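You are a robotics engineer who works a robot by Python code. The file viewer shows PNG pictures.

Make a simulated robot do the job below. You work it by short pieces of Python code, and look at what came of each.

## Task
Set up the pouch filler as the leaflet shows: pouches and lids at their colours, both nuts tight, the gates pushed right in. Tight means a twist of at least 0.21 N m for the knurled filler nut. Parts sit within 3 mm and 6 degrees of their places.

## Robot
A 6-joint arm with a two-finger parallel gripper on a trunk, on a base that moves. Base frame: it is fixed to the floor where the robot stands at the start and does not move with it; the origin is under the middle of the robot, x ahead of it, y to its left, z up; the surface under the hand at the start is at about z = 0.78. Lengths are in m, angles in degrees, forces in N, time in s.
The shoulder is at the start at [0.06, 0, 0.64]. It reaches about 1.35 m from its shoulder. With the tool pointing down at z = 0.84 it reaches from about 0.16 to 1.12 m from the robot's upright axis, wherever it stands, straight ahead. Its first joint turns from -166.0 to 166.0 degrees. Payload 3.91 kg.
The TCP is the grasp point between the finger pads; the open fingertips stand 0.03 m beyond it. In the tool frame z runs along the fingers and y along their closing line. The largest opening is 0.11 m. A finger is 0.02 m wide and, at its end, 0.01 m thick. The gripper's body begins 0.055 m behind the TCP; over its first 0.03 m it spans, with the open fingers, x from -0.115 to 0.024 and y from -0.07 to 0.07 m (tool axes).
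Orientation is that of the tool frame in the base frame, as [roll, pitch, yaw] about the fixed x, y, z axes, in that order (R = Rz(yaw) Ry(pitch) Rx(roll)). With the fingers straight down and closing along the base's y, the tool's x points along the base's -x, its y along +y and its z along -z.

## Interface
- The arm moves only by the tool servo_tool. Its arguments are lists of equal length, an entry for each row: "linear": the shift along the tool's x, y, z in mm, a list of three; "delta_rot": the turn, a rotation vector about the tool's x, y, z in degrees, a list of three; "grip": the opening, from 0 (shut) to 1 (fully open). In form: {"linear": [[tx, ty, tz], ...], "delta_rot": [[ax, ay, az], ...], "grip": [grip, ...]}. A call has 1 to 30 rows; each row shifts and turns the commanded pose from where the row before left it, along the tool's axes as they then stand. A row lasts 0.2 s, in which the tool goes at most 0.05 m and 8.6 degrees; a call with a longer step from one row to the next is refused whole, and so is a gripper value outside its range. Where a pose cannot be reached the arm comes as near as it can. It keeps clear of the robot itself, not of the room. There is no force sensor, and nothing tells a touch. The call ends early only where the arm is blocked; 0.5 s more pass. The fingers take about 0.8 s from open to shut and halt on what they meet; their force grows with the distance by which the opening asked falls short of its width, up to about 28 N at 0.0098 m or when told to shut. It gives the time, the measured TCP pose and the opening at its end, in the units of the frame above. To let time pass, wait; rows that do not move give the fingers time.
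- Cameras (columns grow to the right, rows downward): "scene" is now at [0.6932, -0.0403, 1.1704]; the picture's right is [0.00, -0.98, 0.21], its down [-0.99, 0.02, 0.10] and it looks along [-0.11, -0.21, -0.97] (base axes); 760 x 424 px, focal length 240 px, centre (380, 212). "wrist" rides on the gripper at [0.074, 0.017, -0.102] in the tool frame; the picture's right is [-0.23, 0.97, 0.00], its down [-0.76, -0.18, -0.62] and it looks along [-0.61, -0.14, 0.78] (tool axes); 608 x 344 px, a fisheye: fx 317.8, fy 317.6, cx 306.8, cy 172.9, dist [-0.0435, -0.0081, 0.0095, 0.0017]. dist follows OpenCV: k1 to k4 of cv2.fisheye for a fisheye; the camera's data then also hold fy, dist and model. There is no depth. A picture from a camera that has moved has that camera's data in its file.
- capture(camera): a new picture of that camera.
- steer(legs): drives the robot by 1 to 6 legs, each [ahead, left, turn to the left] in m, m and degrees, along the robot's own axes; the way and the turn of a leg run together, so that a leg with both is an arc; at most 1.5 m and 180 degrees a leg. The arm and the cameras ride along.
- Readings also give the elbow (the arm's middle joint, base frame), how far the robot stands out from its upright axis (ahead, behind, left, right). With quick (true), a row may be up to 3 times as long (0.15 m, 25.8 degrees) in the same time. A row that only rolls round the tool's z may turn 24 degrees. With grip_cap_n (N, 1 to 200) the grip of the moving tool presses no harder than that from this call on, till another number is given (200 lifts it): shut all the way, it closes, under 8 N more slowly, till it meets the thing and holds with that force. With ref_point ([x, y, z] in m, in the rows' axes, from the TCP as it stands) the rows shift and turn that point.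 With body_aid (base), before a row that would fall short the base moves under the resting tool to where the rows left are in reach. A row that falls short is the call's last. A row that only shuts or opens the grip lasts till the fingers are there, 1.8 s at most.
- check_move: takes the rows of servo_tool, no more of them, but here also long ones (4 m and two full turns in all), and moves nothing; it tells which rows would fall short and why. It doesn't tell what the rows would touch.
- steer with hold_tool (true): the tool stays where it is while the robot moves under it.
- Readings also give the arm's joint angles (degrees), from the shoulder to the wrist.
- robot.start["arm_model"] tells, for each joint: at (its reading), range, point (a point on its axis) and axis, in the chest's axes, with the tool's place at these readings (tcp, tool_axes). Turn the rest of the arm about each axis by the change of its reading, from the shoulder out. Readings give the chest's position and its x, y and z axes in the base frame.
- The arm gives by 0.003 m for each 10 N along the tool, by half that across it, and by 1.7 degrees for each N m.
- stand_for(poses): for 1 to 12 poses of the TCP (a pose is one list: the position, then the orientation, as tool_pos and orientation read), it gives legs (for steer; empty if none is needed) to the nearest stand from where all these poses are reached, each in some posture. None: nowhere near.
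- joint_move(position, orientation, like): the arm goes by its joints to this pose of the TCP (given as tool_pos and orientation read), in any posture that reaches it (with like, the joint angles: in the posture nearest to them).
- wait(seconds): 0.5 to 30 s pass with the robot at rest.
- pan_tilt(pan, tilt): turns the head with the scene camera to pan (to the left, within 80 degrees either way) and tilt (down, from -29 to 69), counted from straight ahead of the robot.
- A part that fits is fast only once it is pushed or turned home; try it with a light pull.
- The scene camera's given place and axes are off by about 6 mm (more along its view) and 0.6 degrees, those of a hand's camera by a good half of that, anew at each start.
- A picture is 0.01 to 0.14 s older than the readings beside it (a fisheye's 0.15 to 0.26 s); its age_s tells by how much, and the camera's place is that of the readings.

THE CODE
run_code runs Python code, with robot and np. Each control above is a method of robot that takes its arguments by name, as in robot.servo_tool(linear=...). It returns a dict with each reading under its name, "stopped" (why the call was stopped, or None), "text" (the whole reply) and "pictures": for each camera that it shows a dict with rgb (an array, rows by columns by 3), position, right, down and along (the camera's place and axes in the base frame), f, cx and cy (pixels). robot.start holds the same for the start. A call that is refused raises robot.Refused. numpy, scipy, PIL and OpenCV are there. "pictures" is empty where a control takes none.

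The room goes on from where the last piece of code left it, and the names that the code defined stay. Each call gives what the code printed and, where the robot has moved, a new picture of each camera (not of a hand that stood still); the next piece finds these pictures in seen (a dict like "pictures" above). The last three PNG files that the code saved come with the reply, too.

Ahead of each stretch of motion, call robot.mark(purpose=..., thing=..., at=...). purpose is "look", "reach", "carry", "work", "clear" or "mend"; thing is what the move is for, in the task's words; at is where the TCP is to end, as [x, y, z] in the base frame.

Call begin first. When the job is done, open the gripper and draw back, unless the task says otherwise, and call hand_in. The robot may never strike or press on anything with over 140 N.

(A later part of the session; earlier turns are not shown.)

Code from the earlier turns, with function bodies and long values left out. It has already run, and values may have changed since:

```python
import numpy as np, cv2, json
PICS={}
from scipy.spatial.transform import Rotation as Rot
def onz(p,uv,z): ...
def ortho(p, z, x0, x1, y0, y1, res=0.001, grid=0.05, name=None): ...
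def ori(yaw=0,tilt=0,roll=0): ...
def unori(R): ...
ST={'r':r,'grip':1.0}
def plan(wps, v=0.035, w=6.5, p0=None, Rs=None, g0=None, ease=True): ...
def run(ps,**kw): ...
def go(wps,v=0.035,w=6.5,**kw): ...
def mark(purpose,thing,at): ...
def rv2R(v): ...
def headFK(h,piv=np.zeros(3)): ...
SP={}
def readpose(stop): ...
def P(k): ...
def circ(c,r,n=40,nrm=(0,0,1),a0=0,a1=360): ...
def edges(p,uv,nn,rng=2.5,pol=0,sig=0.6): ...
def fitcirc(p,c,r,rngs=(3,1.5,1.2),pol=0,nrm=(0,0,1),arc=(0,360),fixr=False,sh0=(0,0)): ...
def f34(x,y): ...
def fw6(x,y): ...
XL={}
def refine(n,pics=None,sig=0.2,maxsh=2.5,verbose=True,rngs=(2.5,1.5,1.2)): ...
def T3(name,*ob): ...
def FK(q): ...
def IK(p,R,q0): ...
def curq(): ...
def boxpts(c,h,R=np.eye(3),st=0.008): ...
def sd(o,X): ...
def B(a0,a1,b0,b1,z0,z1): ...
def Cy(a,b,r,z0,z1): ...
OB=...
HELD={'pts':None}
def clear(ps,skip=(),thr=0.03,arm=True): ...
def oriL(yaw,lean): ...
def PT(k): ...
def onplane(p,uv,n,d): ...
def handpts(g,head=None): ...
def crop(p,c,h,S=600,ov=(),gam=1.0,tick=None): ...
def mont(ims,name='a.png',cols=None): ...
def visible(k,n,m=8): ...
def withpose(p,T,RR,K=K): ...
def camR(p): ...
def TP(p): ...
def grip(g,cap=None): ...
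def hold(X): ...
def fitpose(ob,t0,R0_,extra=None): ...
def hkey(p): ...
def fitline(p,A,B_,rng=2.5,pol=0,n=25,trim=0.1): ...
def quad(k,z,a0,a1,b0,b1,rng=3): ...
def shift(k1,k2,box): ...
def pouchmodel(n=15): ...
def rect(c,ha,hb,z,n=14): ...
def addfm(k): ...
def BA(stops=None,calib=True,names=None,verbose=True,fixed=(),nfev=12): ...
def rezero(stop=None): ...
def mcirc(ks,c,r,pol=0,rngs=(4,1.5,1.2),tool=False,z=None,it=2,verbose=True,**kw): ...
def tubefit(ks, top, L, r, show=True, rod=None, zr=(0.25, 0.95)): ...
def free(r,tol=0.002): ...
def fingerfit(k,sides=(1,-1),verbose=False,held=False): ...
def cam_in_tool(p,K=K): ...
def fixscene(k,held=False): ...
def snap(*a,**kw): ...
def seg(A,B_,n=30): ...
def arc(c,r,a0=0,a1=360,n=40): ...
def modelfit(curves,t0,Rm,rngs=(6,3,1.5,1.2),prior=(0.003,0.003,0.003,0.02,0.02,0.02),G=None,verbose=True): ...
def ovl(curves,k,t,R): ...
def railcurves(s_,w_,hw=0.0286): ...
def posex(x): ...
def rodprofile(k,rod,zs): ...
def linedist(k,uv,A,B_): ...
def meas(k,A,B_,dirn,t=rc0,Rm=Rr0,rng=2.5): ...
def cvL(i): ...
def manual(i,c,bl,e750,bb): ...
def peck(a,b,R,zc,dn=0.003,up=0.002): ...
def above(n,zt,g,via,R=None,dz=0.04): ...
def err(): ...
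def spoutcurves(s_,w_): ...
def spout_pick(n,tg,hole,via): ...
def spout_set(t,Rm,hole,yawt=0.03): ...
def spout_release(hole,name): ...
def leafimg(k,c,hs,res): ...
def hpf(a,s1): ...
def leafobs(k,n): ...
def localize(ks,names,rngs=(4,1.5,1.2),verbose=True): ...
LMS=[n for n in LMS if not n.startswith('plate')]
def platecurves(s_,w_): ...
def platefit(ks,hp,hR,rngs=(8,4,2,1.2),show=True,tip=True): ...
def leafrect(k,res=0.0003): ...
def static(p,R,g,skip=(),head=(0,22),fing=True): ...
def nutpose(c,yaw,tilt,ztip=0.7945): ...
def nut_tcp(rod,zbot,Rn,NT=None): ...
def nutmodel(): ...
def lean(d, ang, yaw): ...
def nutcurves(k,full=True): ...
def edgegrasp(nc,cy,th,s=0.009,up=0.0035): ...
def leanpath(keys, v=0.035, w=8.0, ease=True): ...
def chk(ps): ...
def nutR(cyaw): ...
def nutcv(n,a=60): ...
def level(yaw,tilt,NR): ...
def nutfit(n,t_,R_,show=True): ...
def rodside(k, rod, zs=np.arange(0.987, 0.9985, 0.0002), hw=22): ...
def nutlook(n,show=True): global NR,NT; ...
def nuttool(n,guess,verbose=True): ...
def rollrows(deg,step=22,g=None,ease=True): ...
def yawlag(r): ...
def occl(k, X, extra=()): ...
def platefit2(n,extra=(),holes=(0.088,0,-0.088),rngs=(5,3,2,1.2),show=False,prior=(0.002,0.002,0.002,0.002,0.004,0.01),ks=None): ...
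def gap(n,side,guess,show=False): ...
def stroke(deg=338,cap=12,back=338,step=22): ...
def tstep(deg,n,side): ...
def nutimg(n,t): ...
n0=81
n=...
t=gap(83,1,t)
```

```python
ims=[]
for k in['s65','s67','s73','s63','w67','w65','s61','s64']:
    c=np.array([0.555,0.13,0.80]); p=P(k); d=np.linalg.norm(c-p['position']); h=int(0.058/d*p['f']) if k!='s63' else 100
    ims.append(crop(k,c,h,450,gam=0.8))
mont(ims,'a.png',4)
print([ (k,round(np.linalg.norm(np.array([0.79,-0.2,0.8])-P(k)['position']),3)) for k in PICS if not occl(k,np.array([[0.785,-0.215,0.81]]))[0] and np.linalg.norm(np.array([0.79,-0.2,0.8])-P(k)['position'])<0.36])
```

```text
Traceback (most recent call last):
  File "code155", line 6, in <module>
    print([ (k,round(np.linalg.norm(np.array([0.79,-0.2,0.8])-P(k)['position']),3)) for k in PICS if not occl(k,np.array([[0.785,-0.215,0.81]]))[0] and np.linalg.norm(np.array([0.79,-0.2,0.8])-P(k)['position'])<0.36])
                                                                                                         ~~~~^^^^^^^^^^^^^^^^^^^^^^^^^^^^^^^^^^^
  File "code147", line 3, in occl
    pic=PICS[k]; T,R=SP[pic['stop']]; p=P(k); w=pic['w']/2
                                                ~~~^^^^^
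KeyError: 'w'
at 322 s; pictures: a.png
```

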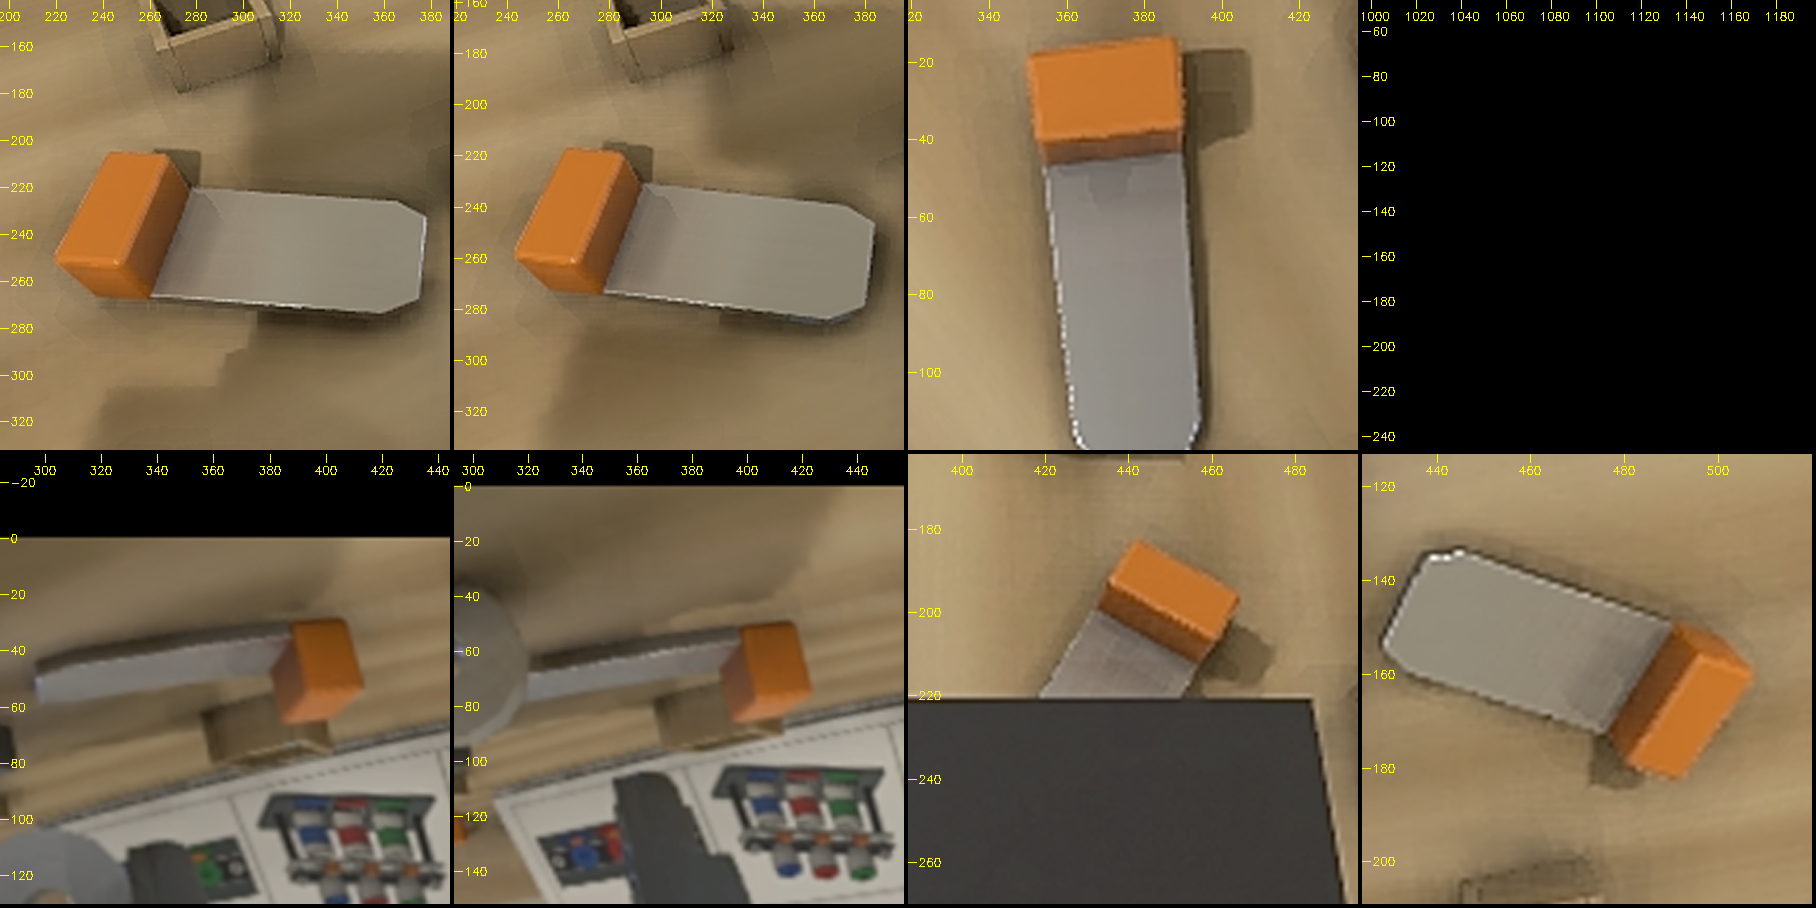

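```python
a1=T3('junction far',('s65',(276.5,220)),('s64',(476,172)),('s67',(292,231)))
a2=T3('junction near',('s65',(260.5,265.5)),('s64',(489.5,149)),('s67',(277.5,273)))
b1=T3('cham far',('s65',(364,225.5)),('s64',(433.5,160.5)))
b2=T3('cham near',('s65',(358.5,273.5)),('s64',(445.5,133.5)))
t1=T3('tip far',('s65',(376.5,232.5)),('s64',(427.7,155)))
t2=T3('tip near',('s65',(373.5,267)),('s64',(438,135.5)))
h1=T3('h back far',('s65',(243,205)),('s64',(490.5,182)),('s61',(466.7,196.7)))
h2=T3('h back near',('s65',(219.5,251)),('s64',(507,160)),('s61',(442,183)))
h3=T3('h front near',('s65',(246,252)),('s64',(497.5,157)),('s61',(435.3,192.5)))
h4=T3('h front far',('s65',(267,205.5)),('s64',(481,179)),('s61',(460.5,206.5)))
o=(a1+a2)/2; d=(t1+t2)/2-o; d[2]=0; d/=np.linalg.norm(d); l=np.array([-d[1],d[0],0]); print(o,np.degrees(np.arctan2(d[1],d[0])))
for X in(a1,a2,b1,b2,t1,t2,h1,h2,h3,h4): print(np.round([(X-o)@d*1000,(X-o)@l*1000,(X[2]-0.792)*1000],1))
```

```text
junction far [0.5725 0.1356 0.7968] 0.9
junction near [0.5508 0.152  0.7909] 1.0
cham far [0.5457 0.0901 0.7951] 0.6
cham near [0.5195 0.106  0.7942] 0.7
tip far [0.539  0.085  0.7925] 0.4
tip near [0.5179 0.0978 0.7975] 0.2
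h back far [0.5807 0.1472 0.8099] 1.1
h back near [0.5569 0.163  0.81  ] 0.4
h front near [0.5484 0.1511 0.8129] 0.8
h front far [0.5723 0.1356 0.8121] 0.3
[0.56169386 0.14379217 0.79385233] -122.38423469025707
[ 1.1 13.6  4.8]
[ -1.1 -13.6  -1.1]
[53.9 15.3  3.1]
[ 54.5 -15.4   2.2]
[61.8 12.3  0.5]
[ 62.3 -12.3   5.5]
[-13.1  14.2  17.9]
[-13.6 -14.4  18. ]
[  1.  -15.2  20.9]
[ 1.2 13.3 20.1]
at 322 s; pictures: none, as the robot has not moved
```

```python
GD=dict(L=0.062,W=0.015,T=0.004,HL=0.014,HW=0.015,HH=0.020,C=0.008,TW=0.012)
def gateedges(D=None):
    D=D or GD; L,W,T_,HL,HW,HH,C,TW=[D[k] for k in('L','W','T','HL','HW','HH','C','TW')]; E=[]
    for s_ in(1,-1):
        E+=[('bl',seg([0.002,s_*W,T_],[L-C-0.001,s_*W,T_],24)),('ch',seg([L-C+0.001,s_*(W-(W-TW)*0.001/C),T_],[L-0.001,s_*(TW+(W-TW)*0.001/C),T_],6)),('ht',seg([-0.002,s_*HW,HH],[-HL+0.002,s_*HW,HH],8))]
    E+=[('tip',seg([L,TW-0.001,T_],[L,-TW+0.001,T_],14)),('hb',seg([-HL,HW-0.002,HH],[-HL,-HW+0.002,HH],14)),('hf',seg([0,HW-0.002,HH],[0,-HW+0.002,HH],14)),('j',seg([0,HW-0.002,T_],[0,-HW+0.002,T_],14))]
    return E
def gatecv(ks,t,Rm,D=None,extra=(),skip=()):
    D=D or GD; cv=[]
    hb=('box',t+Rm@np.array([-D['HL']/2,0,D['HH']/2]),np.array([D['HL']/2-0.0012,D['HW']-0.0012,D['HH']/2-0.0012]),Rm)
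    for k in ks:
        PICS[k].setdefault('w',0.11)
        for nm,(X,Tn) in gateedges(D):
            if nm in skip: continue
            ok=~occl(k,t+X@Rm.T,[hb]+list(extra))
            if ok.sum()>2: cv.append((k,(X[ok],Tn[ok])))
    return cv
def Rz(a): return Rot.from_euler('z',a,degrees=True).as_matrix()
def yawof(Rm): return np.degrees(np.arctan2(Rm[1,0],Rm[0,0]))
GT={1:(np.array([0.5617,0.1438,0.792]),Rz(-122.4))}
cv=gatecv(['s65','s67','s73','s64','s78'],*GT[1]); GT[1]=modelfit(cv,*GT[1],prior=(0.002,0.002,0.002,0.002,0.002,0.05),verbose=False); print(GT[1][0],yawof(GT[1][1]))
ims=[crop(k,GT[1][0]+GT[1][1]@[0.024,0,0.005],int(0.048/np.linalg.norm(GT[1][0]-P(k)['position'])*P(k)['f']*1.15),600,[ovl(cv,k,*GT[1])],gam=0.8) for k in['s65','s67','s64']]
ims+=[crop('s7',(445,20),(80,80),600),crop('s57',(100,200),(180,180),600),crop('s20',(330,380),(100,100),600)]
mont(ims,'a.png',3)
```

```text
[0.56040345 0.14309219 0.79214644] -122.57256454264066
at 322 s; pictures: a.png
```

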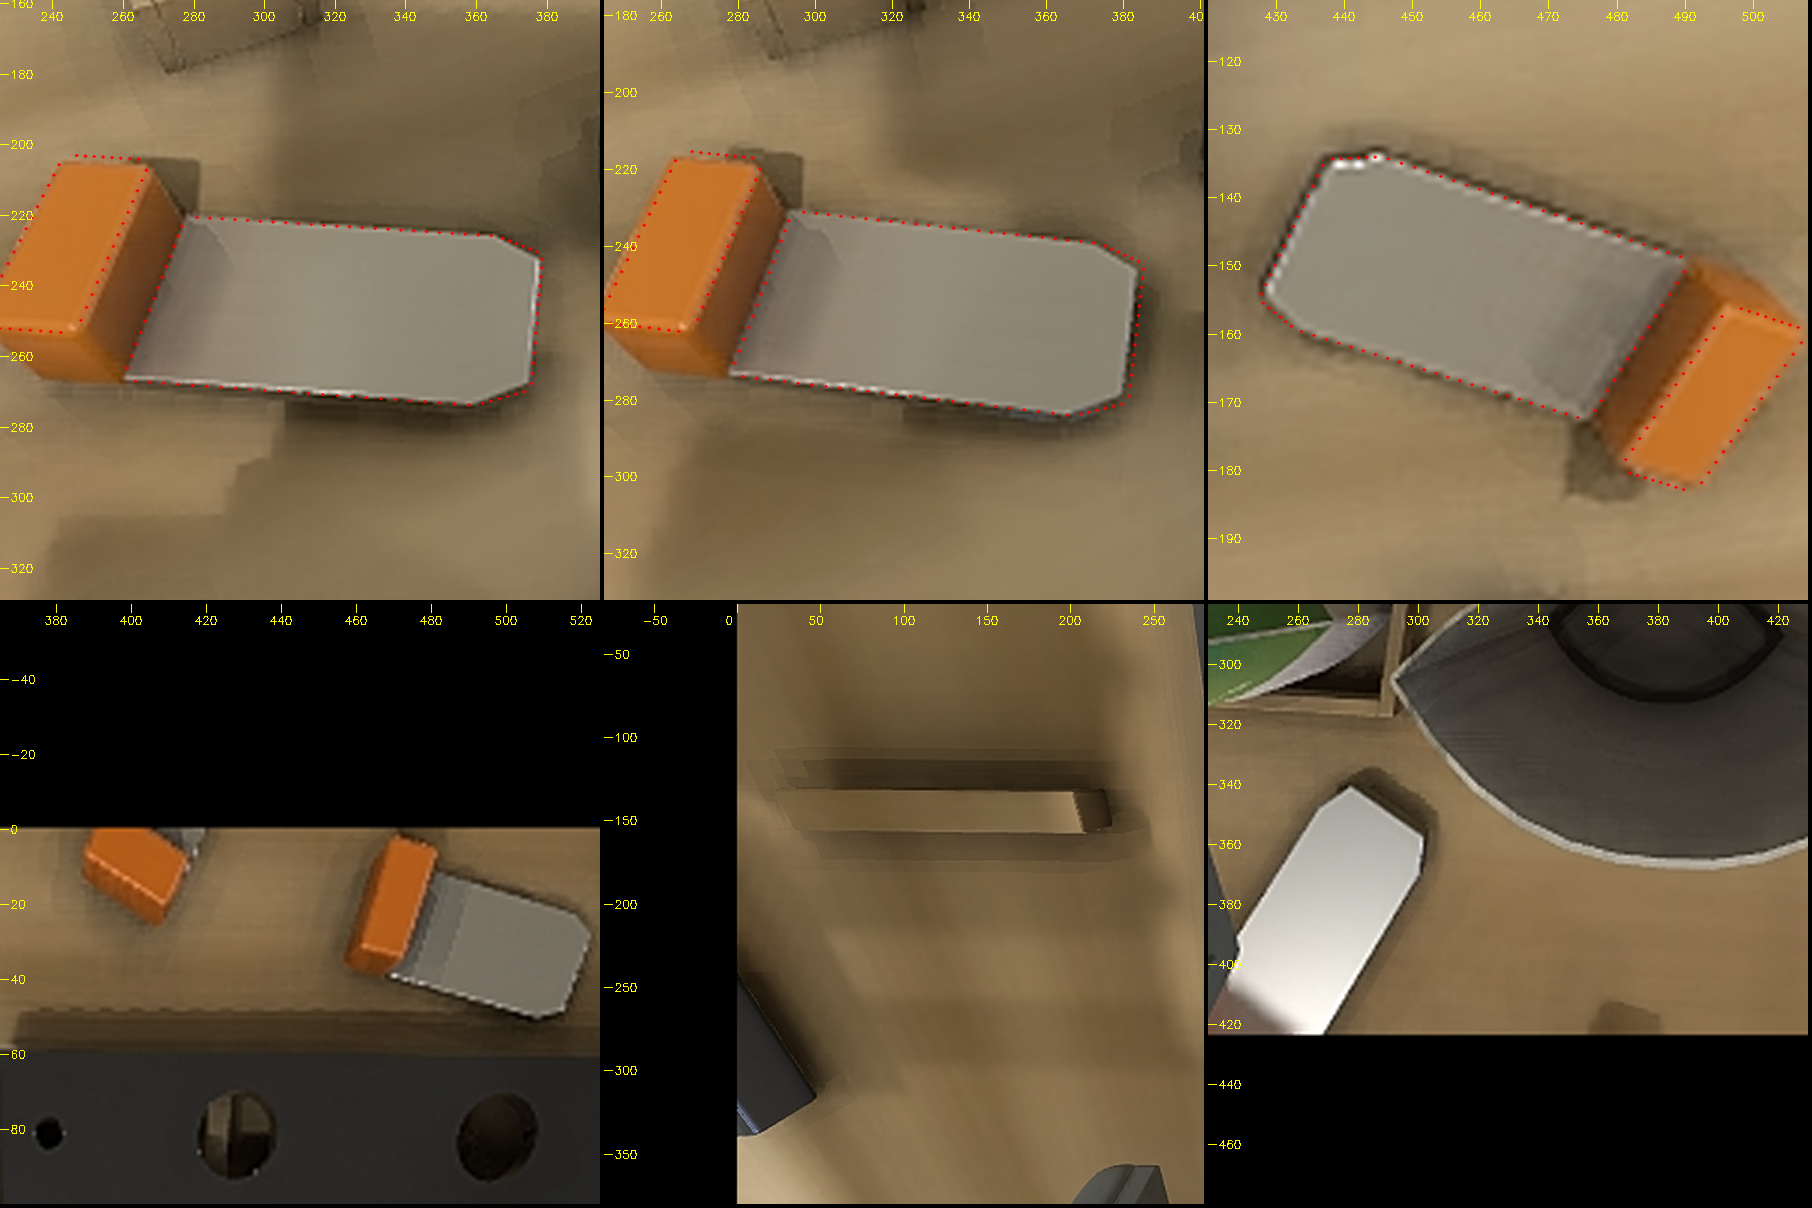

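```python
j=onz(P('s7'),(475,25.5),0.796); tp=onz(P('s7'),(519,37.5),0.796); y2=np.degrees(np.arctan2(*(tp-j)[1::-1])); GT[2]=(np.array([j[0],j[1],0.792]),Rz(y2))
tp=onz(P('s20'),(289.5,349.5),0.796); m=onz(P('s20'),(254,408),0.796); y3=np.degrees(np.arctan2(*(tp-m)[1::-1])); j=tp-Rz(y3)[:,0]*0.062; GT[3]=(np.array([j[0],j[1],0.792]),Rz(y3))
ims=[]
for g,ks in((2,['s6','s7','s68','s34']),(3,['s6','s20','s68','s34'])):
    cv=gatecv(ks,*GT[g]); GT[g]=modelfit(cv,*GT[g],prior=(0.003,0.003,0.0005,0.002,0.002,0.05),verbose=False); print(g,GT[g][0],yawof(GT[g][1]))
    ims+=[crop(k,GT[g][0]+GT[g][1]@[0.024,0,0.005],int(0.048/np.linalg.norm(GT[g][0]-P(k)['position'])*P(k)['f']*1.5),450,[ovl(cv,k,*GT[g])] if any(kk==k for kk,_ in cv) else [],gam=0.8) for k in ks]
mont(ims,'a.png',4)
for g in(1,2,3):
    t_,R_=GT[g]; OB['gate%dh'%g]=('box',t_+R_@[-0.007,0,0.010],np.array([0.007,0.015,0.010]),R_); OB['gate%d'%g]=('box',t_+R_@[0.031,0,0.002],np.array([0.031,0.015,0.002]),R_)
def nutpose2(c,yaw,tilt,zlow=0.7932,off=0.0):
    R=ori(yaw,tilt); zc=c[2]-0.005; th=np.radians(abs(tilt))
    s=(zc-zlow-(0.01-off)*np.sin(th))/np.cos(th)   # nut centre lies off toward the low (head) side
    return np.array([c[0],c[1],zc])-R[:,2]*(0.03-s)+R[:,0]*off,R,s
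out=[]
for yaw in range(-140,-100,3):
    for tilt in(-14,-16,-18,-20,-22,-24):
        p,R,s_=nutpose2(XL['nut2'],yaw,tilt); b=static(p,R,0.36,skip=('nut2','gate3'))
        out.append((round(b[0][0]*1000,1),yaw,tilt,round(s_,4),[(round(x[0]*1000),x[1],x[2]) for x in b]))
for o in sorted(out,reverse=True)[:8]: print(o)
```

```text
2 [ 0.77293951 -0.22645803  0.79206459] -102.43124092107324
3 [ 0.7908904  -0.14091591  0.79213293] -27.233639458760564
(np.float64(13.7), -122, -24, np.float64(0.0051), [(14, 'body', 'leaflet'), (14, 'wcam', 'leaflet'), (20, 'head', 'gate2h')])
(np.float64(12.6), -119, -24, np.float64(0.0051), [(13, 'wcam', 'leaflet'), (16, 'body', 'leaflet'), (21, 'head', 'gate2h')])
(np.float64(11.3), -119, -22, np.float64(0.0054), [(11, 'wcam', 'leaflet'), (14, 'body', 'leaflet'), (24, 'head', 'gate3h')])
(np.float64(11.1), -116, -24, np.float64(0.0051), [(11, 'wcam', 'leaflet'), (19, 'body', 'leaflet'), (22, 'head', 'gate2h')])
(np.float64(11.1), -122, -22, np.float64(0.0054), [(11, 'body', 'leaflet'), (13, 'wcam', 'leaflet'), (23, 'head', 'gate2h')])
(np.float64(11.0), -125, -24, np.float64(0.0051), [(11, 'body', 'leaflet'), (15, 'wcam', 'leaflet'), (20, 'head', 'gate2h')])
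(np.float64(9.9), -119, -20, np.float64(0.0057), [(10, 'wcam', 'leaflet'), (11, 'body', 'leaflet'), (26, 'head', 'gate3h')])
(np.float64(9.8), -116, -22, np.float64(0.0054), [(10, 'wcam', 'leaflet'), (17, 'body', 'leaflet'), (25, 'head', 'gate3h')])
at 322 s; pictures: a.png
```

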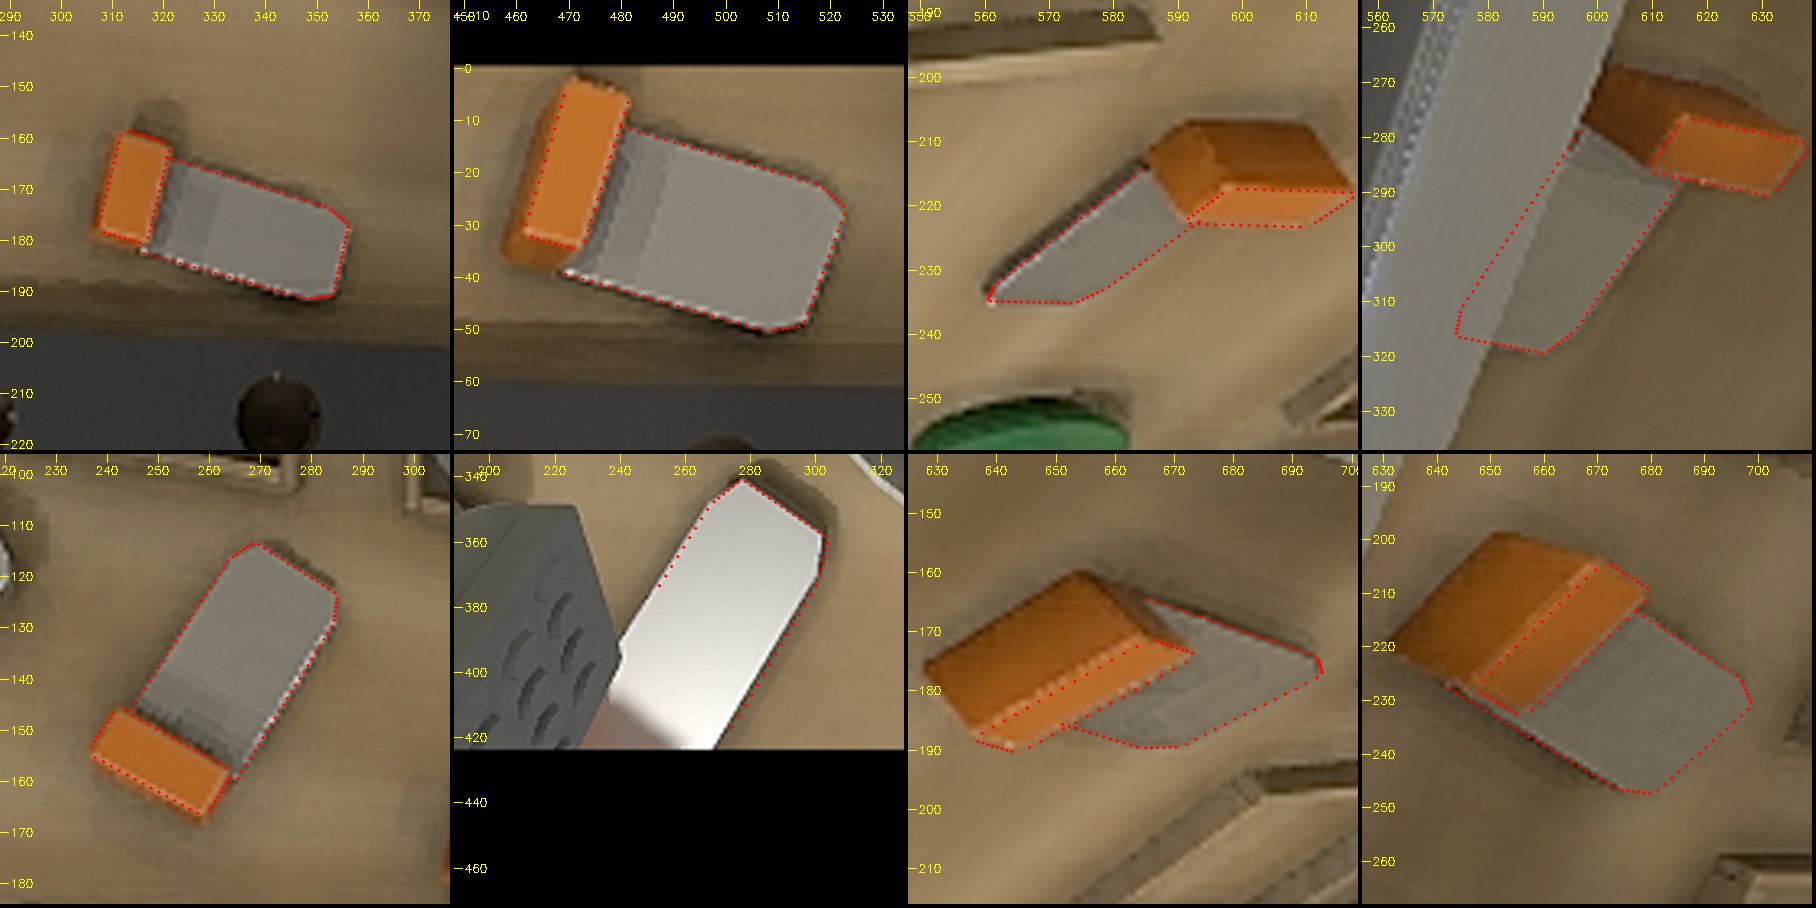

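```python
OB['nutL']=Cy(0.4892,0.0416,0.014,0.984,1.0)
tg2,R2,s_=nutpose2(XL['nut2'],-120,-23,zlow=0.7927,off=0.004); print(tg2,s_,[(round(x[0]*1000),x[1],x[2]) for x in static(tg2,R2,0.36,skip=('nut2',))])
for d in[(0,0,0.03),(0,-0.01,0.03),(0,-0.02,0.03),(-0.01,-0.02,0.03),(0,-0.03,0.03),(0,-0.03,0.05),(0,-0.05,0.08),(0,-0.06,0.15)]:
    print(d,[(round(x[0]*1000),x[1],x[2]) for x in static(tg2+d,R2,0.38)])
p0=ST['p'].copy(); y0=unori(ST['R'])[0]
pre=tg2+[0,-0.018,0.028]
ps=leanpath([(p0,-120,0,y0,0.38),(p0+[0.003,0,0.035],-120,0,y0,0.38),(np.array([0.62,-0.09,1.05]),-120,10,-106,0.38),(tg2+[-0.03,-0.075,0.12],-120,22,-119,0.38),(tg2+[0,-0.04,0.055],-120,23,-120,0.38),(pre,-120,23,-120,0.38)])
clear(ps+plan([(tg2+[0,-0.002,0.015],R2,0.37),(tg2,R2,0.36)],p0=pre,Rs=R2,g0=0.38,v=0.01)); chk(ps)
```

```text
[ 0.8279038  -0.09327631  0.82422246] 0.0075230113331665495 [(10, 'body', 'leaflet'), (11, 'wcam', 'leaflet'), (20, 'head', 'gate3h')]
(0, 0, 0.03) [(1, 'wcam', 'leaflet'), (15, 'body', 'leaflet'), (17, 'fing', 'nut2')]
(0, -0.01, 0.03) [(7, 'wcam', 'leaflet'), (16, 'fing', 'nut2'), (23, 'body', 'leaflet')]
(0, -0.02, 0.03) [(14, 'wcam', 'leaflet'), (17, 'fing', 'nut2'), (32, 'fing', 'gate3h')]
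(-0.01, -0.02, 0.03) [(9, 'wcam', 'leaflet'), (22, 'fing', 'nut2'), (28, 'fing', 'gate3h')]
(0, -0.03, 0.03) [(20, 'fing', 'nut2'), (22, 'wcam', 'leaflet'), (24, 'fing', 'gate3h')]
(0, -0.03, 0.05) [(19, 'wcam', 'leaflet'), (37, 'fing', 'gate3h'), (38, 'fing', 'nut2')]
(0, -0.05, 0.08) [(40, 'wcam', 'leaflet'), (61, 'fing', 'leaflet'), (61, 'fing', 'gate3h')]
(0, -0.06, 0.15) [(65, 'fing', 'leaflet'), (66, 'wcam', 'leaflet'), (84, 'wcam', 'wall')]
rows 24 endq [29. 18. 95. 25. 62. 95.] fing-table 1@23; fing-nut2 5@22; fing-nutL 7@0; fing-leaffoot 7@23; wcam-leaflet 7@20; body-leaflet 10@23; fing-plate 12@0; fing-rodL 16@1; head-gate3h 20@23; fing-bossL 24@0; head-gate2h 25@23; head-table 27@23; fing-leaflet 29@20; wrist-leaflet 30@23
every row is in reach
at 322 s; pictures: scene, wrist
```

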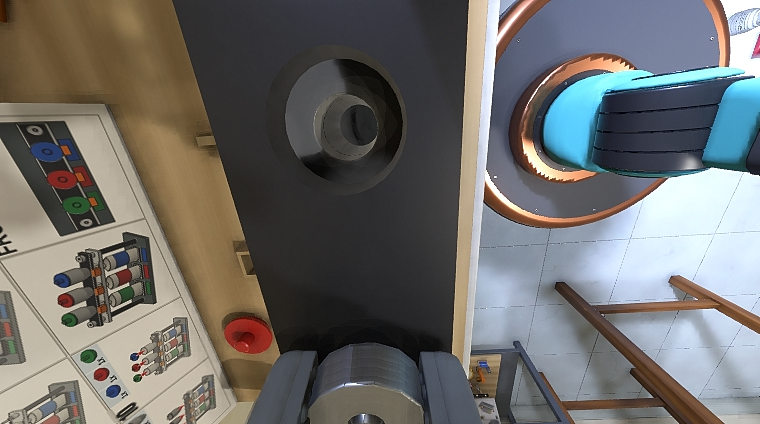

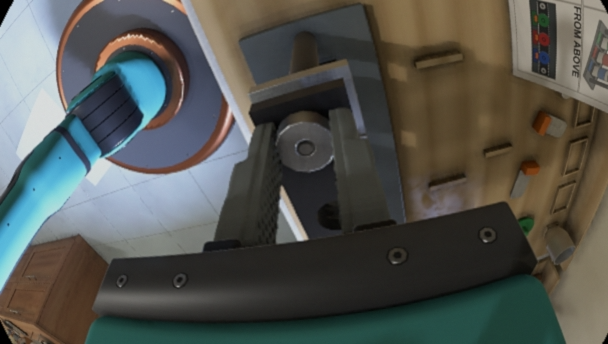

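```python
pre=tg2+[-0.010,-0.024,0.018]
ps=leanpath([(p0,-120,0,y0,0.38),(p0+[0.003,0,0.035],-120,0,y0,0.38),(np.array([0.62,-0.09,1.05]),-120,10,-106,0.38),(tg2+[-0.03,-0.08,0.12],-120,22,-119,0.38),(tg2+[-0.015,-0.048,0.045],-120,23,-120,0.38),(pre,-120,23,-120,0.38)])
clear(ps+plan([(tg2+[-0.003,-0.006,0.006],R2,0.37),(tg2,R2,0.36)],p0=pre,Rs=R2,g0=0.38,v=0.01))
mark('clear','knurled nut',p0+[0.003,0,0.035])
r=grip(0.38); print('lag after release',yawlag(r))
mark('reach','knurled nut',tg2)
run(ps); ks=snap(84); localize(ks,LMS)
```

```text
rows 22 endq [29. 18. 95. 25. 62. 95.] fing-table 1@21; fing-nut2 5@21; fing-nutL 7@0; fing-leaffoot 7@21; body-leaflet 10@21; wcam-leaflet 11@21; fing-plate 12@0; fing-gate3h 15@16; fing-rodL 16@1; head-gate3h 20@21; head-gate2h 23@19; fing-bossL 24@0; fing-gate3 24@17; head-table 27@21; wrist-leaflet 30@21
t=322.4 tcp [0.4882 0.0412 1.0169] ypr [-95.5   0.3   0.2] err_mm [-0.5  0.  -0.4] w 0.0422 J [11.3, -16.2, 0.0, 110.9, -0.3, 85.1, 99.2] 
lag after release [-0.2  -0.3  -0.04]
t=327.2 tcp [ 0.8187 -0.1154  0.8441] ypr [-119.7  -23.     0.3] err_mm [0.8 1.9 1.9] w 0.0422 J [30.4, 16.9, 0.0, 94.6, 24.8, 64.3, 94.1] 
pics ['s84', 'w84'] pose [ 0.8199 -0.1157  0.8442] [-119.71  -22.97    0.28] vs cmd [2.  1.6 2. ] w 0.0422 head [0.1, 21.9]
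loc 84 1 bad [] vs read [-1.4  0.7  0.2] [0.01 0.01 0.01] vs cmd [0.6 2.3 2.2]
at 328 s; pictures: scene, wrist
```

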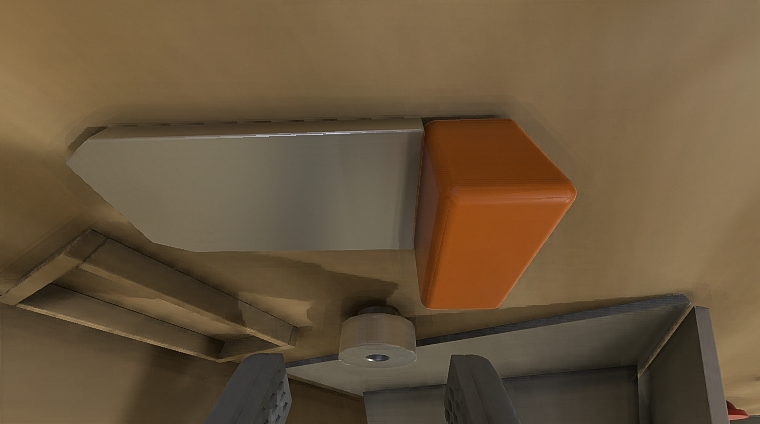

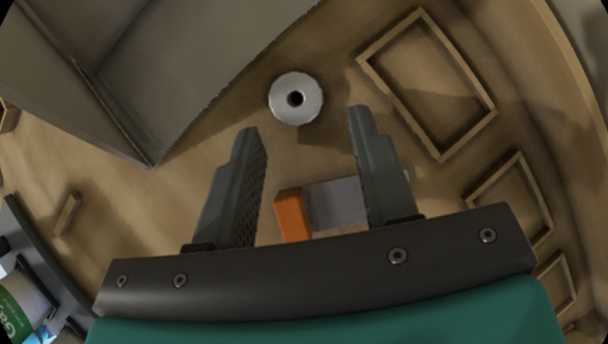

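```python
c=mcirc(['s84','w84'],XL['nut2'],0.0042); c2=mcirc(['w84'],XL['nut2'],0.0139,z=c[2])
for uv in[(357,57),(440,161)]: print(onz(P('w84'),uv,0.802))
print(onz(P('s84'),(297,327),0.802), onz(P('s84'),(297,345),0.802))
print(T3('holder corner',('w84',(357.5,56.5)),('s84',(296,346))))
mont([crop('s84',(340,335),(90,60),900,[circ(c,0.014,24),circ(c-[0,0,0.010],0.014,24),circ(c-[0,0,0.015],0.008,24)],gam=0.7),crop('w84',(330,95),(90,60),900,[circ(c,0.014,24)],gam=0.7)],'a.png')
```

```text
[ 0.8307 -0.089   0.8075] [[0.1, 0.0], [0.0, -0.0]] [('s84', np.float64(4.27), 0.1), ('w84', np.float64(4.16), 0.12)]
[ 0.8308 -0.0889  0.8075] [[0.0, 0.0]] [('w84', np.float64(13.9), 0.19)]
[ 0.86922631 -0.0935481   0.802     ]
[ 0.86914683 -0.16640577  0.802     ]
[ 0.84749136 -0.1131206   0.802     ] [ 0.86040601 -0.0993148   0.802     ]
holder corner [ 0.8693 -0.0928  0.7994] 2.3
[ 0.86926184 -0.09278751  0.799394  ]
at 328 s; pictures: a.png
```

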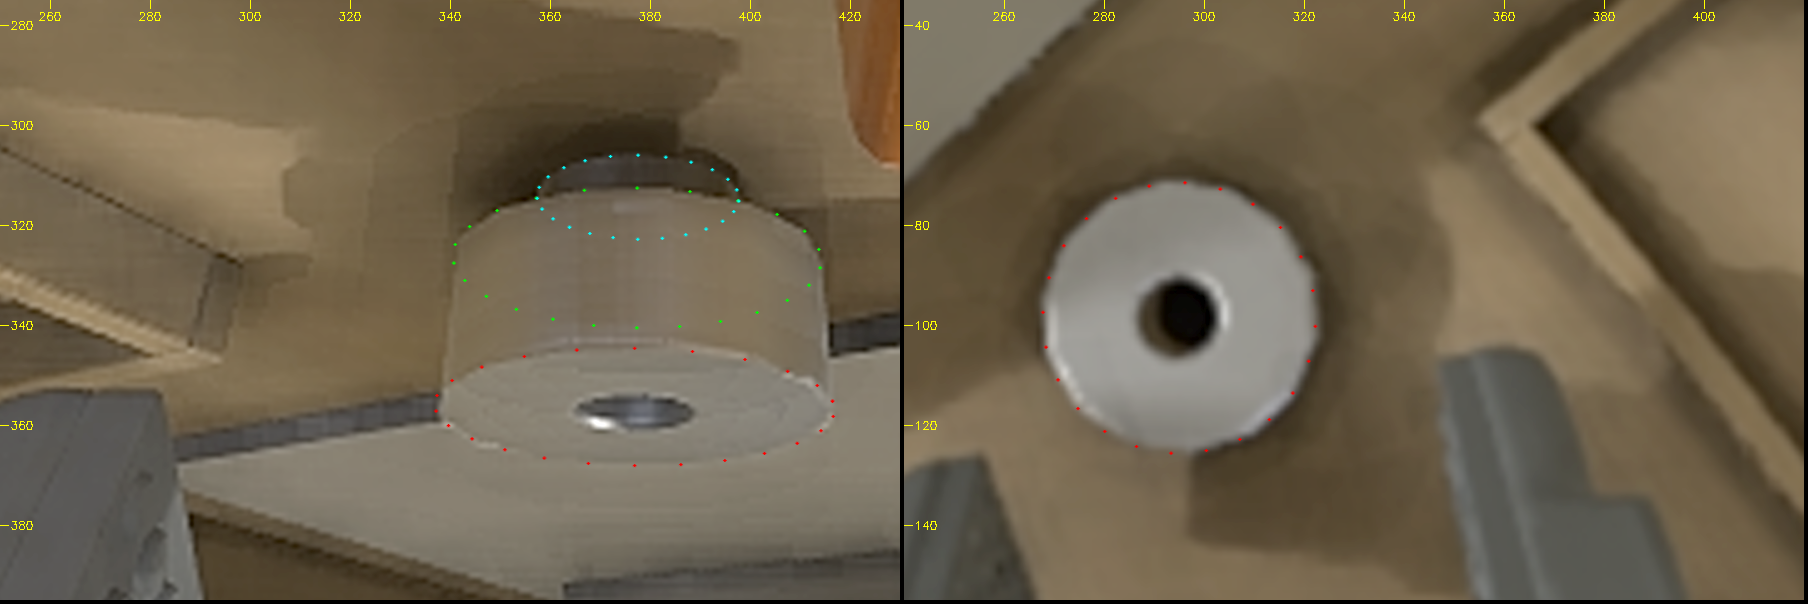

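```python
e=err(); tg2,R2,s_=nutpose2(c,-120,-23,zlow=c[2]-0.0143,off=0.004); tg=tg2-e; print(e,tg2)
mark('reach','knurled nut',tg2)
go([(tg+[-0.003,-0.006,0.006],R2,0.37),(tg,R2,0.36,0.005)],v=0.012)
grip(0,9); LMS.remove('nut2'); OB.pop('nut2')
ks=snap(85)
mark('carry','knurled nut',[0.489,-0.262,1.02])
go([(tg+[0,-0.002,0.008],R2,0),(tg+[-0.008,-0.025,0.028],R2,0)],v=0.012)
ks=snap(86)
T,R=SP[84]; NRg=R2.T@Rz(-120)
def nutcv(n,a=60):
    s_,w_='s%d'%n,'w%d'%n
    return [(w_,arc([0,0,0],0.0138,-60,60,16)),(w_,arc([0,0,0],0.0138,120,240,16)),(w_,arc([0,0,0],0.0042,0,360,24)),(s_,arc([0,0,-0.010],0.0138,-a,a,30)),(s_,arc([0,0,0],0.0138,-40,40,20)),(s_,arc([0,0,-0.015],0.008,-70,70,20))]
NT,NR,cv=nutfit(85,(c-tg2)@R2,NRg); NT,NR,cv=nutfit(86,NT,NR)
mont([crop(PT('s86'),(378,375),60,800,[ovl(cv,'s86',NT,NR)],gam=0.7),crop(PT('w86'),(302,134),45,800,[ovl(cv,'w86',NT,NR)],gam=0.7)],'a.png')
```

```text
[0.00059739 0.00228707 0.00221473] [ 0.82811514 -0.09336703  0.82467691]
t=329.6 tcp [ 0.8279 -0.0945  0.823 ] ypr [-119.9  -22.9    0. ] err_mm [0.4 1.2 0.5] w 0.0394 J [28.8, 18.0, 0.0, 95.2, 25.0, 62.4, 95.0] 
t=330.8 tcp [ 0.8279 -0.0943  0.8229] ypr [-119.9  -22.9    0. ] err_mm [0.4 1.4 0.4] w 0.0274 J [28.7, 18.0, 0.0, 95.2, 25.0, 62.3, 95.0] 
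pics ['s85', 'w85'] pose [ 0.8288 -0.095   0.8239] [-119.82  -22.95   -0.  ] vs cmd [1.3 0.7 1.4] w 0.0275 head [0.1, 21.9]
t=332.7 tcp [ 0.8212 -0.121   0.8523] ypr [-119.7  -23.1    0.2] err_mm [ 1.7 -0.4  1.8] w 0.0275 J [30.8, 17.1, 0.0, 93.5, 24.6, 65.5, 94.3] 
pics ['s86', 'w86'] pose [ 0.8222 -0.121   0.8524] [-1.1978e+02 -2.2940e+01  5.0000e-02] vs cmd [ 2.6 -0.4  1.9] w 0.0275 head [0.1, 21.9]
fit dx [1.31 0.03 0.45] [-0.19  0.19 -0.05] [('w85', 16, 0.1, 0.35), ('w85', 15, 0.2, 0.36), ('w85', 24, -0.1, 0.14), ('s85', 30, -0.0, 0.15), ('s85', 20, 0.0, 0.11)]
85 [-0.73  0.03 18.29] [ 0.3876 -0.0034 -0.9218] 22.80746521035093 -0.1962479175992727
fit dx [-0.07  0.02 -0.09] [-0.97  0.17  2.4 ] [('w86', 16, -0.1, 0.25), ('w86', 15, -0.6, 0.63), ('w86', 24, 0.1, 0.15), ('s86', 30, -0.0, 0.2), ('s86', 20, 0.0, 0.17)]
86 [-0.8   0.05 18.2 ] [ 0.3851 -0.0028 -0.9229] 22.648278617364394 -0.16304906682726567
at 333 s; pictures: scene, wrist, a.png
```

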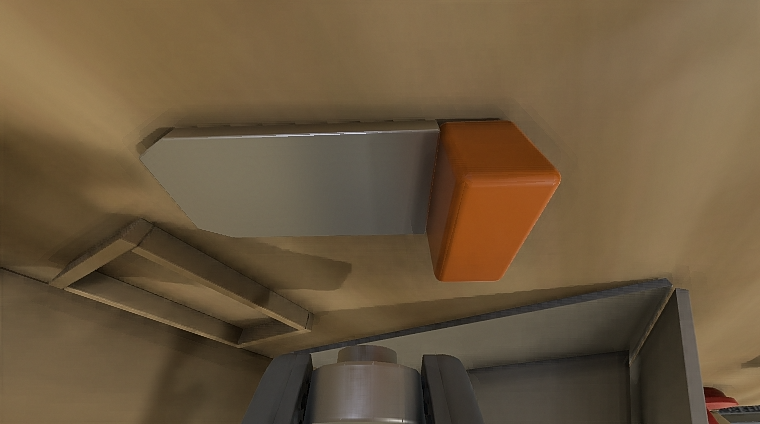

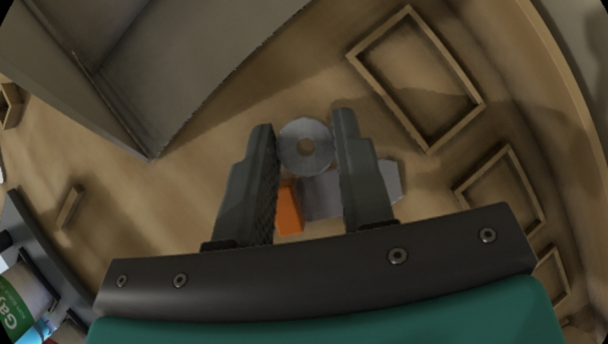

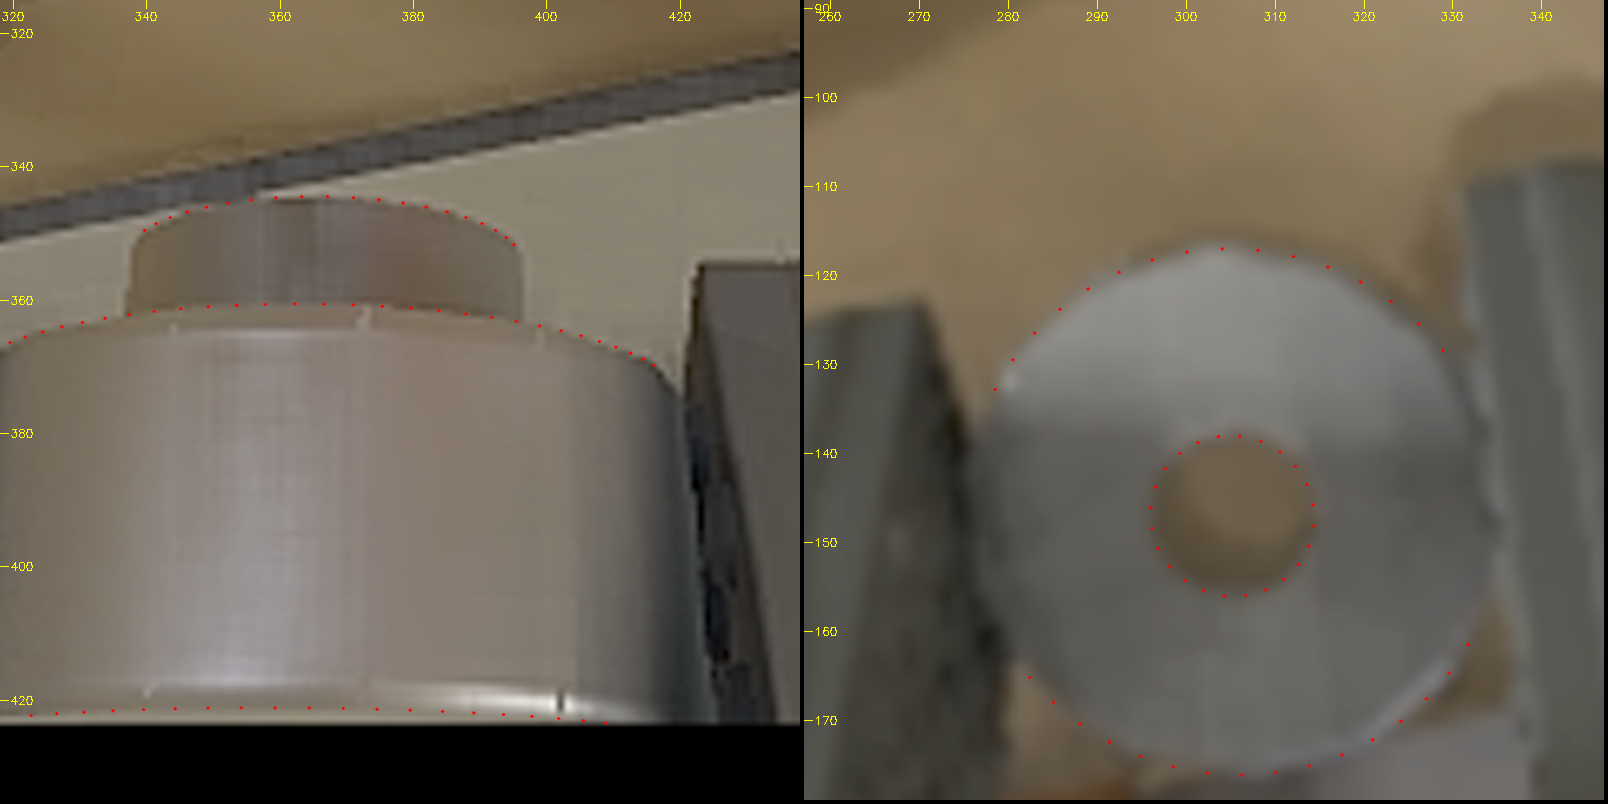

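```python
HELD['pts']=np.vstack([NT+ (circ(np.zeros(3),r,16)+[0,0,-z])@NR.T for r,z in[(0.014,0),(0.014,0.010),(0.008,0.015)]])
rod=np.array([0.4886,-0.2623,1.0]); Rn=level(0,-22.7,NR); print(unori(Rn)); hv=nut_tcp(rod,1.007,Rn); p0=ST['p'].copy()
ps=leanpath([(p0,-120,23,-120,0),(p0+[-0.015,-0.04,0.04],-118,23,-118,0),(np.array([0.72,-0.225,0.99]),-85,23,-85,0),(np.array([0.57,-0.262,1.065]),-25,22.7,-25,0),(hv+[0.004,0,0.022],0,22.7,0,0)],v=0.032,w=7.5,ease=True)
ps=ps+plan([(hv,Rn,0)],p0=ps[-1][0],Rs=ps[-1][1],g0=0,v=0.012)
clear(ps); chk(ps)
```

```text
[ -0.06810549 -22.64818189  -0.17667291]
rows 23 endq [ 43.  -1.  96. -11. 104. -29.] fing-rodR 8@22; held-rodR 8@22; held-gate3h 19@0; fing-gate3h 20@0; wcam-leaflet 22@0; held-plate 23@22; fing-plate 24@22; held-gate3 29@0
every row is in reach
at 333 s; pictures: scene, wrist
```

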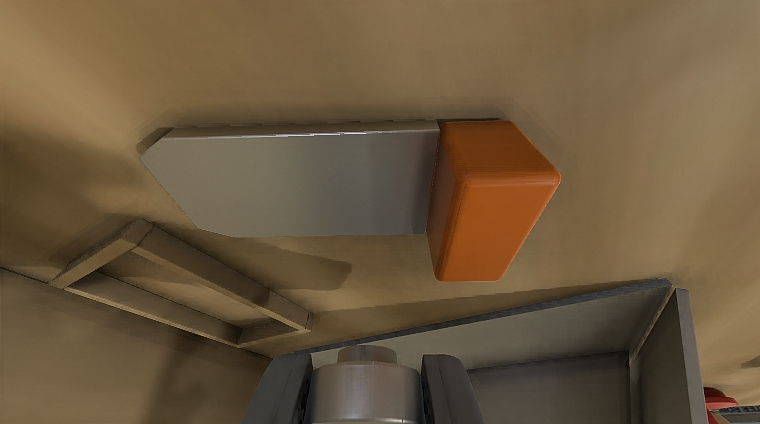

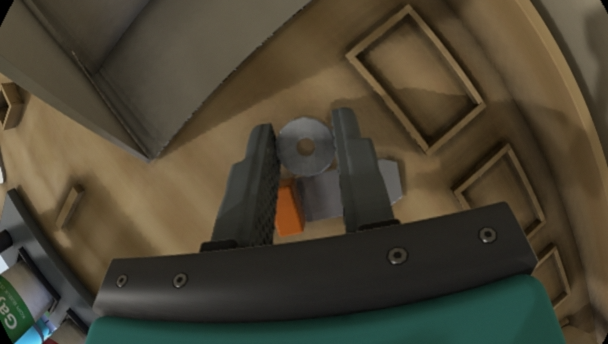

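```python
mark('carry','knurled nut',nut_tcp(rod,0.989,Rn))
run(ps); ks=snap(87); localize(ks,LMS)
if ST['r']['grip_width']>0.02:
    NT,NR,cv=nutfit(87,NT,NR); T,R=SP[87]; nb=T+R@(NT-0.015*NR[:,2]); print('nut bottom',nb.round(4),'axis',(R@NR[:,2]).round(3))
    tp,Rp=platefit2(87,[Cy(nb[0],nb[1],0.0145,nb[2],nb[2]+0.016)])
    f=fitcirc(P('s87'),rod,0.003,rngs=(5,2,1.2)); print('tip',onz(P('s87'),f['uv'],tp[2]+0.016),f['r'],f['rms'])
    im,lat=rodside('s87',rod,np.arange(1.014,0.982,-0.00005)); im=np.ascontiguousarray(im); cv2.line(im,(160,0),(160,640),(255,0,0),1); print(lat)
    rr=[circ(rod,0.003,16),circ(rod-[0,0,0.016],0.004,16)]
    mont([cv2.resize(im,None,fx=1.2,fy=1.2),crop('s87',(378,335),60,600,[T+ovl(cv,'s87',NT,NR)@R.T,np.vstack(rr)],gam=0.7),crop('w87',(304,145),36,600,[T+ovl(cv,'w87',NT,NR)@R.T,circ(rod,0.0037,16)],gam=0.6)],'a.png')
```

```text
t=338.1 tcp [ 0.4959 -0.2629  1.0395] ypr [ -0.  -22.6  -0.4] err_mm [ 1.  -0.6  0.4] w 0.0275 J [43.1, -1.2, 0.0, 96.2, -11.2, 104.5, -29.2] 
pics ['s87', 'w87'] pose [ 0.4964 -0.2621  1.0399] [-2.000e-02 -2.258e+01 -4.500e-01] vs cmd [1.5 0.3 0.8] w 0.0275 head [0.1, 21.9]
loc 87 2 bad [] vs read [-0.  -0.2 -0.2] [-0.01  0.01 -0.  ] vs cmd [1.5 0.1 0.7]
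fit dx [0.03 0.11 0.12] [ 3.03 -0.9   1.12] [('w87', 16, -0.2, 0.3), ('w87', 15, 0.0, 0.39), ('w87', 24, 0.3, 0.27), ('s87', 25, 0.0, 0.38), ('s87', 2, -0.0, 0.05), ('s87', 20, 0.0, 0.32)]
87 [-0.77  0.16 18.33] [ 0.399   0.0534 -0.9154] 23.55155315285623 3.059650233187817
nut bottom [ 0.4903 -0.2631  1.0076] axis [-0.017  0.061  0.998]
plate [ 0.4894 -0.1098  0.9833] [-0.04 -0.09 -0.02] holeL [0.4895 0.0423 0.9832] holeR [ 0.4894 -0.2619  0.9834]
tip [ 0.48863158 -0.26214125  0.99932583] 0.002993389797221252 0.12015317329217415
[-0.00160358 -0.99999871  0.        ]
at 339 s; pictures: scene, wrist, a.png
```

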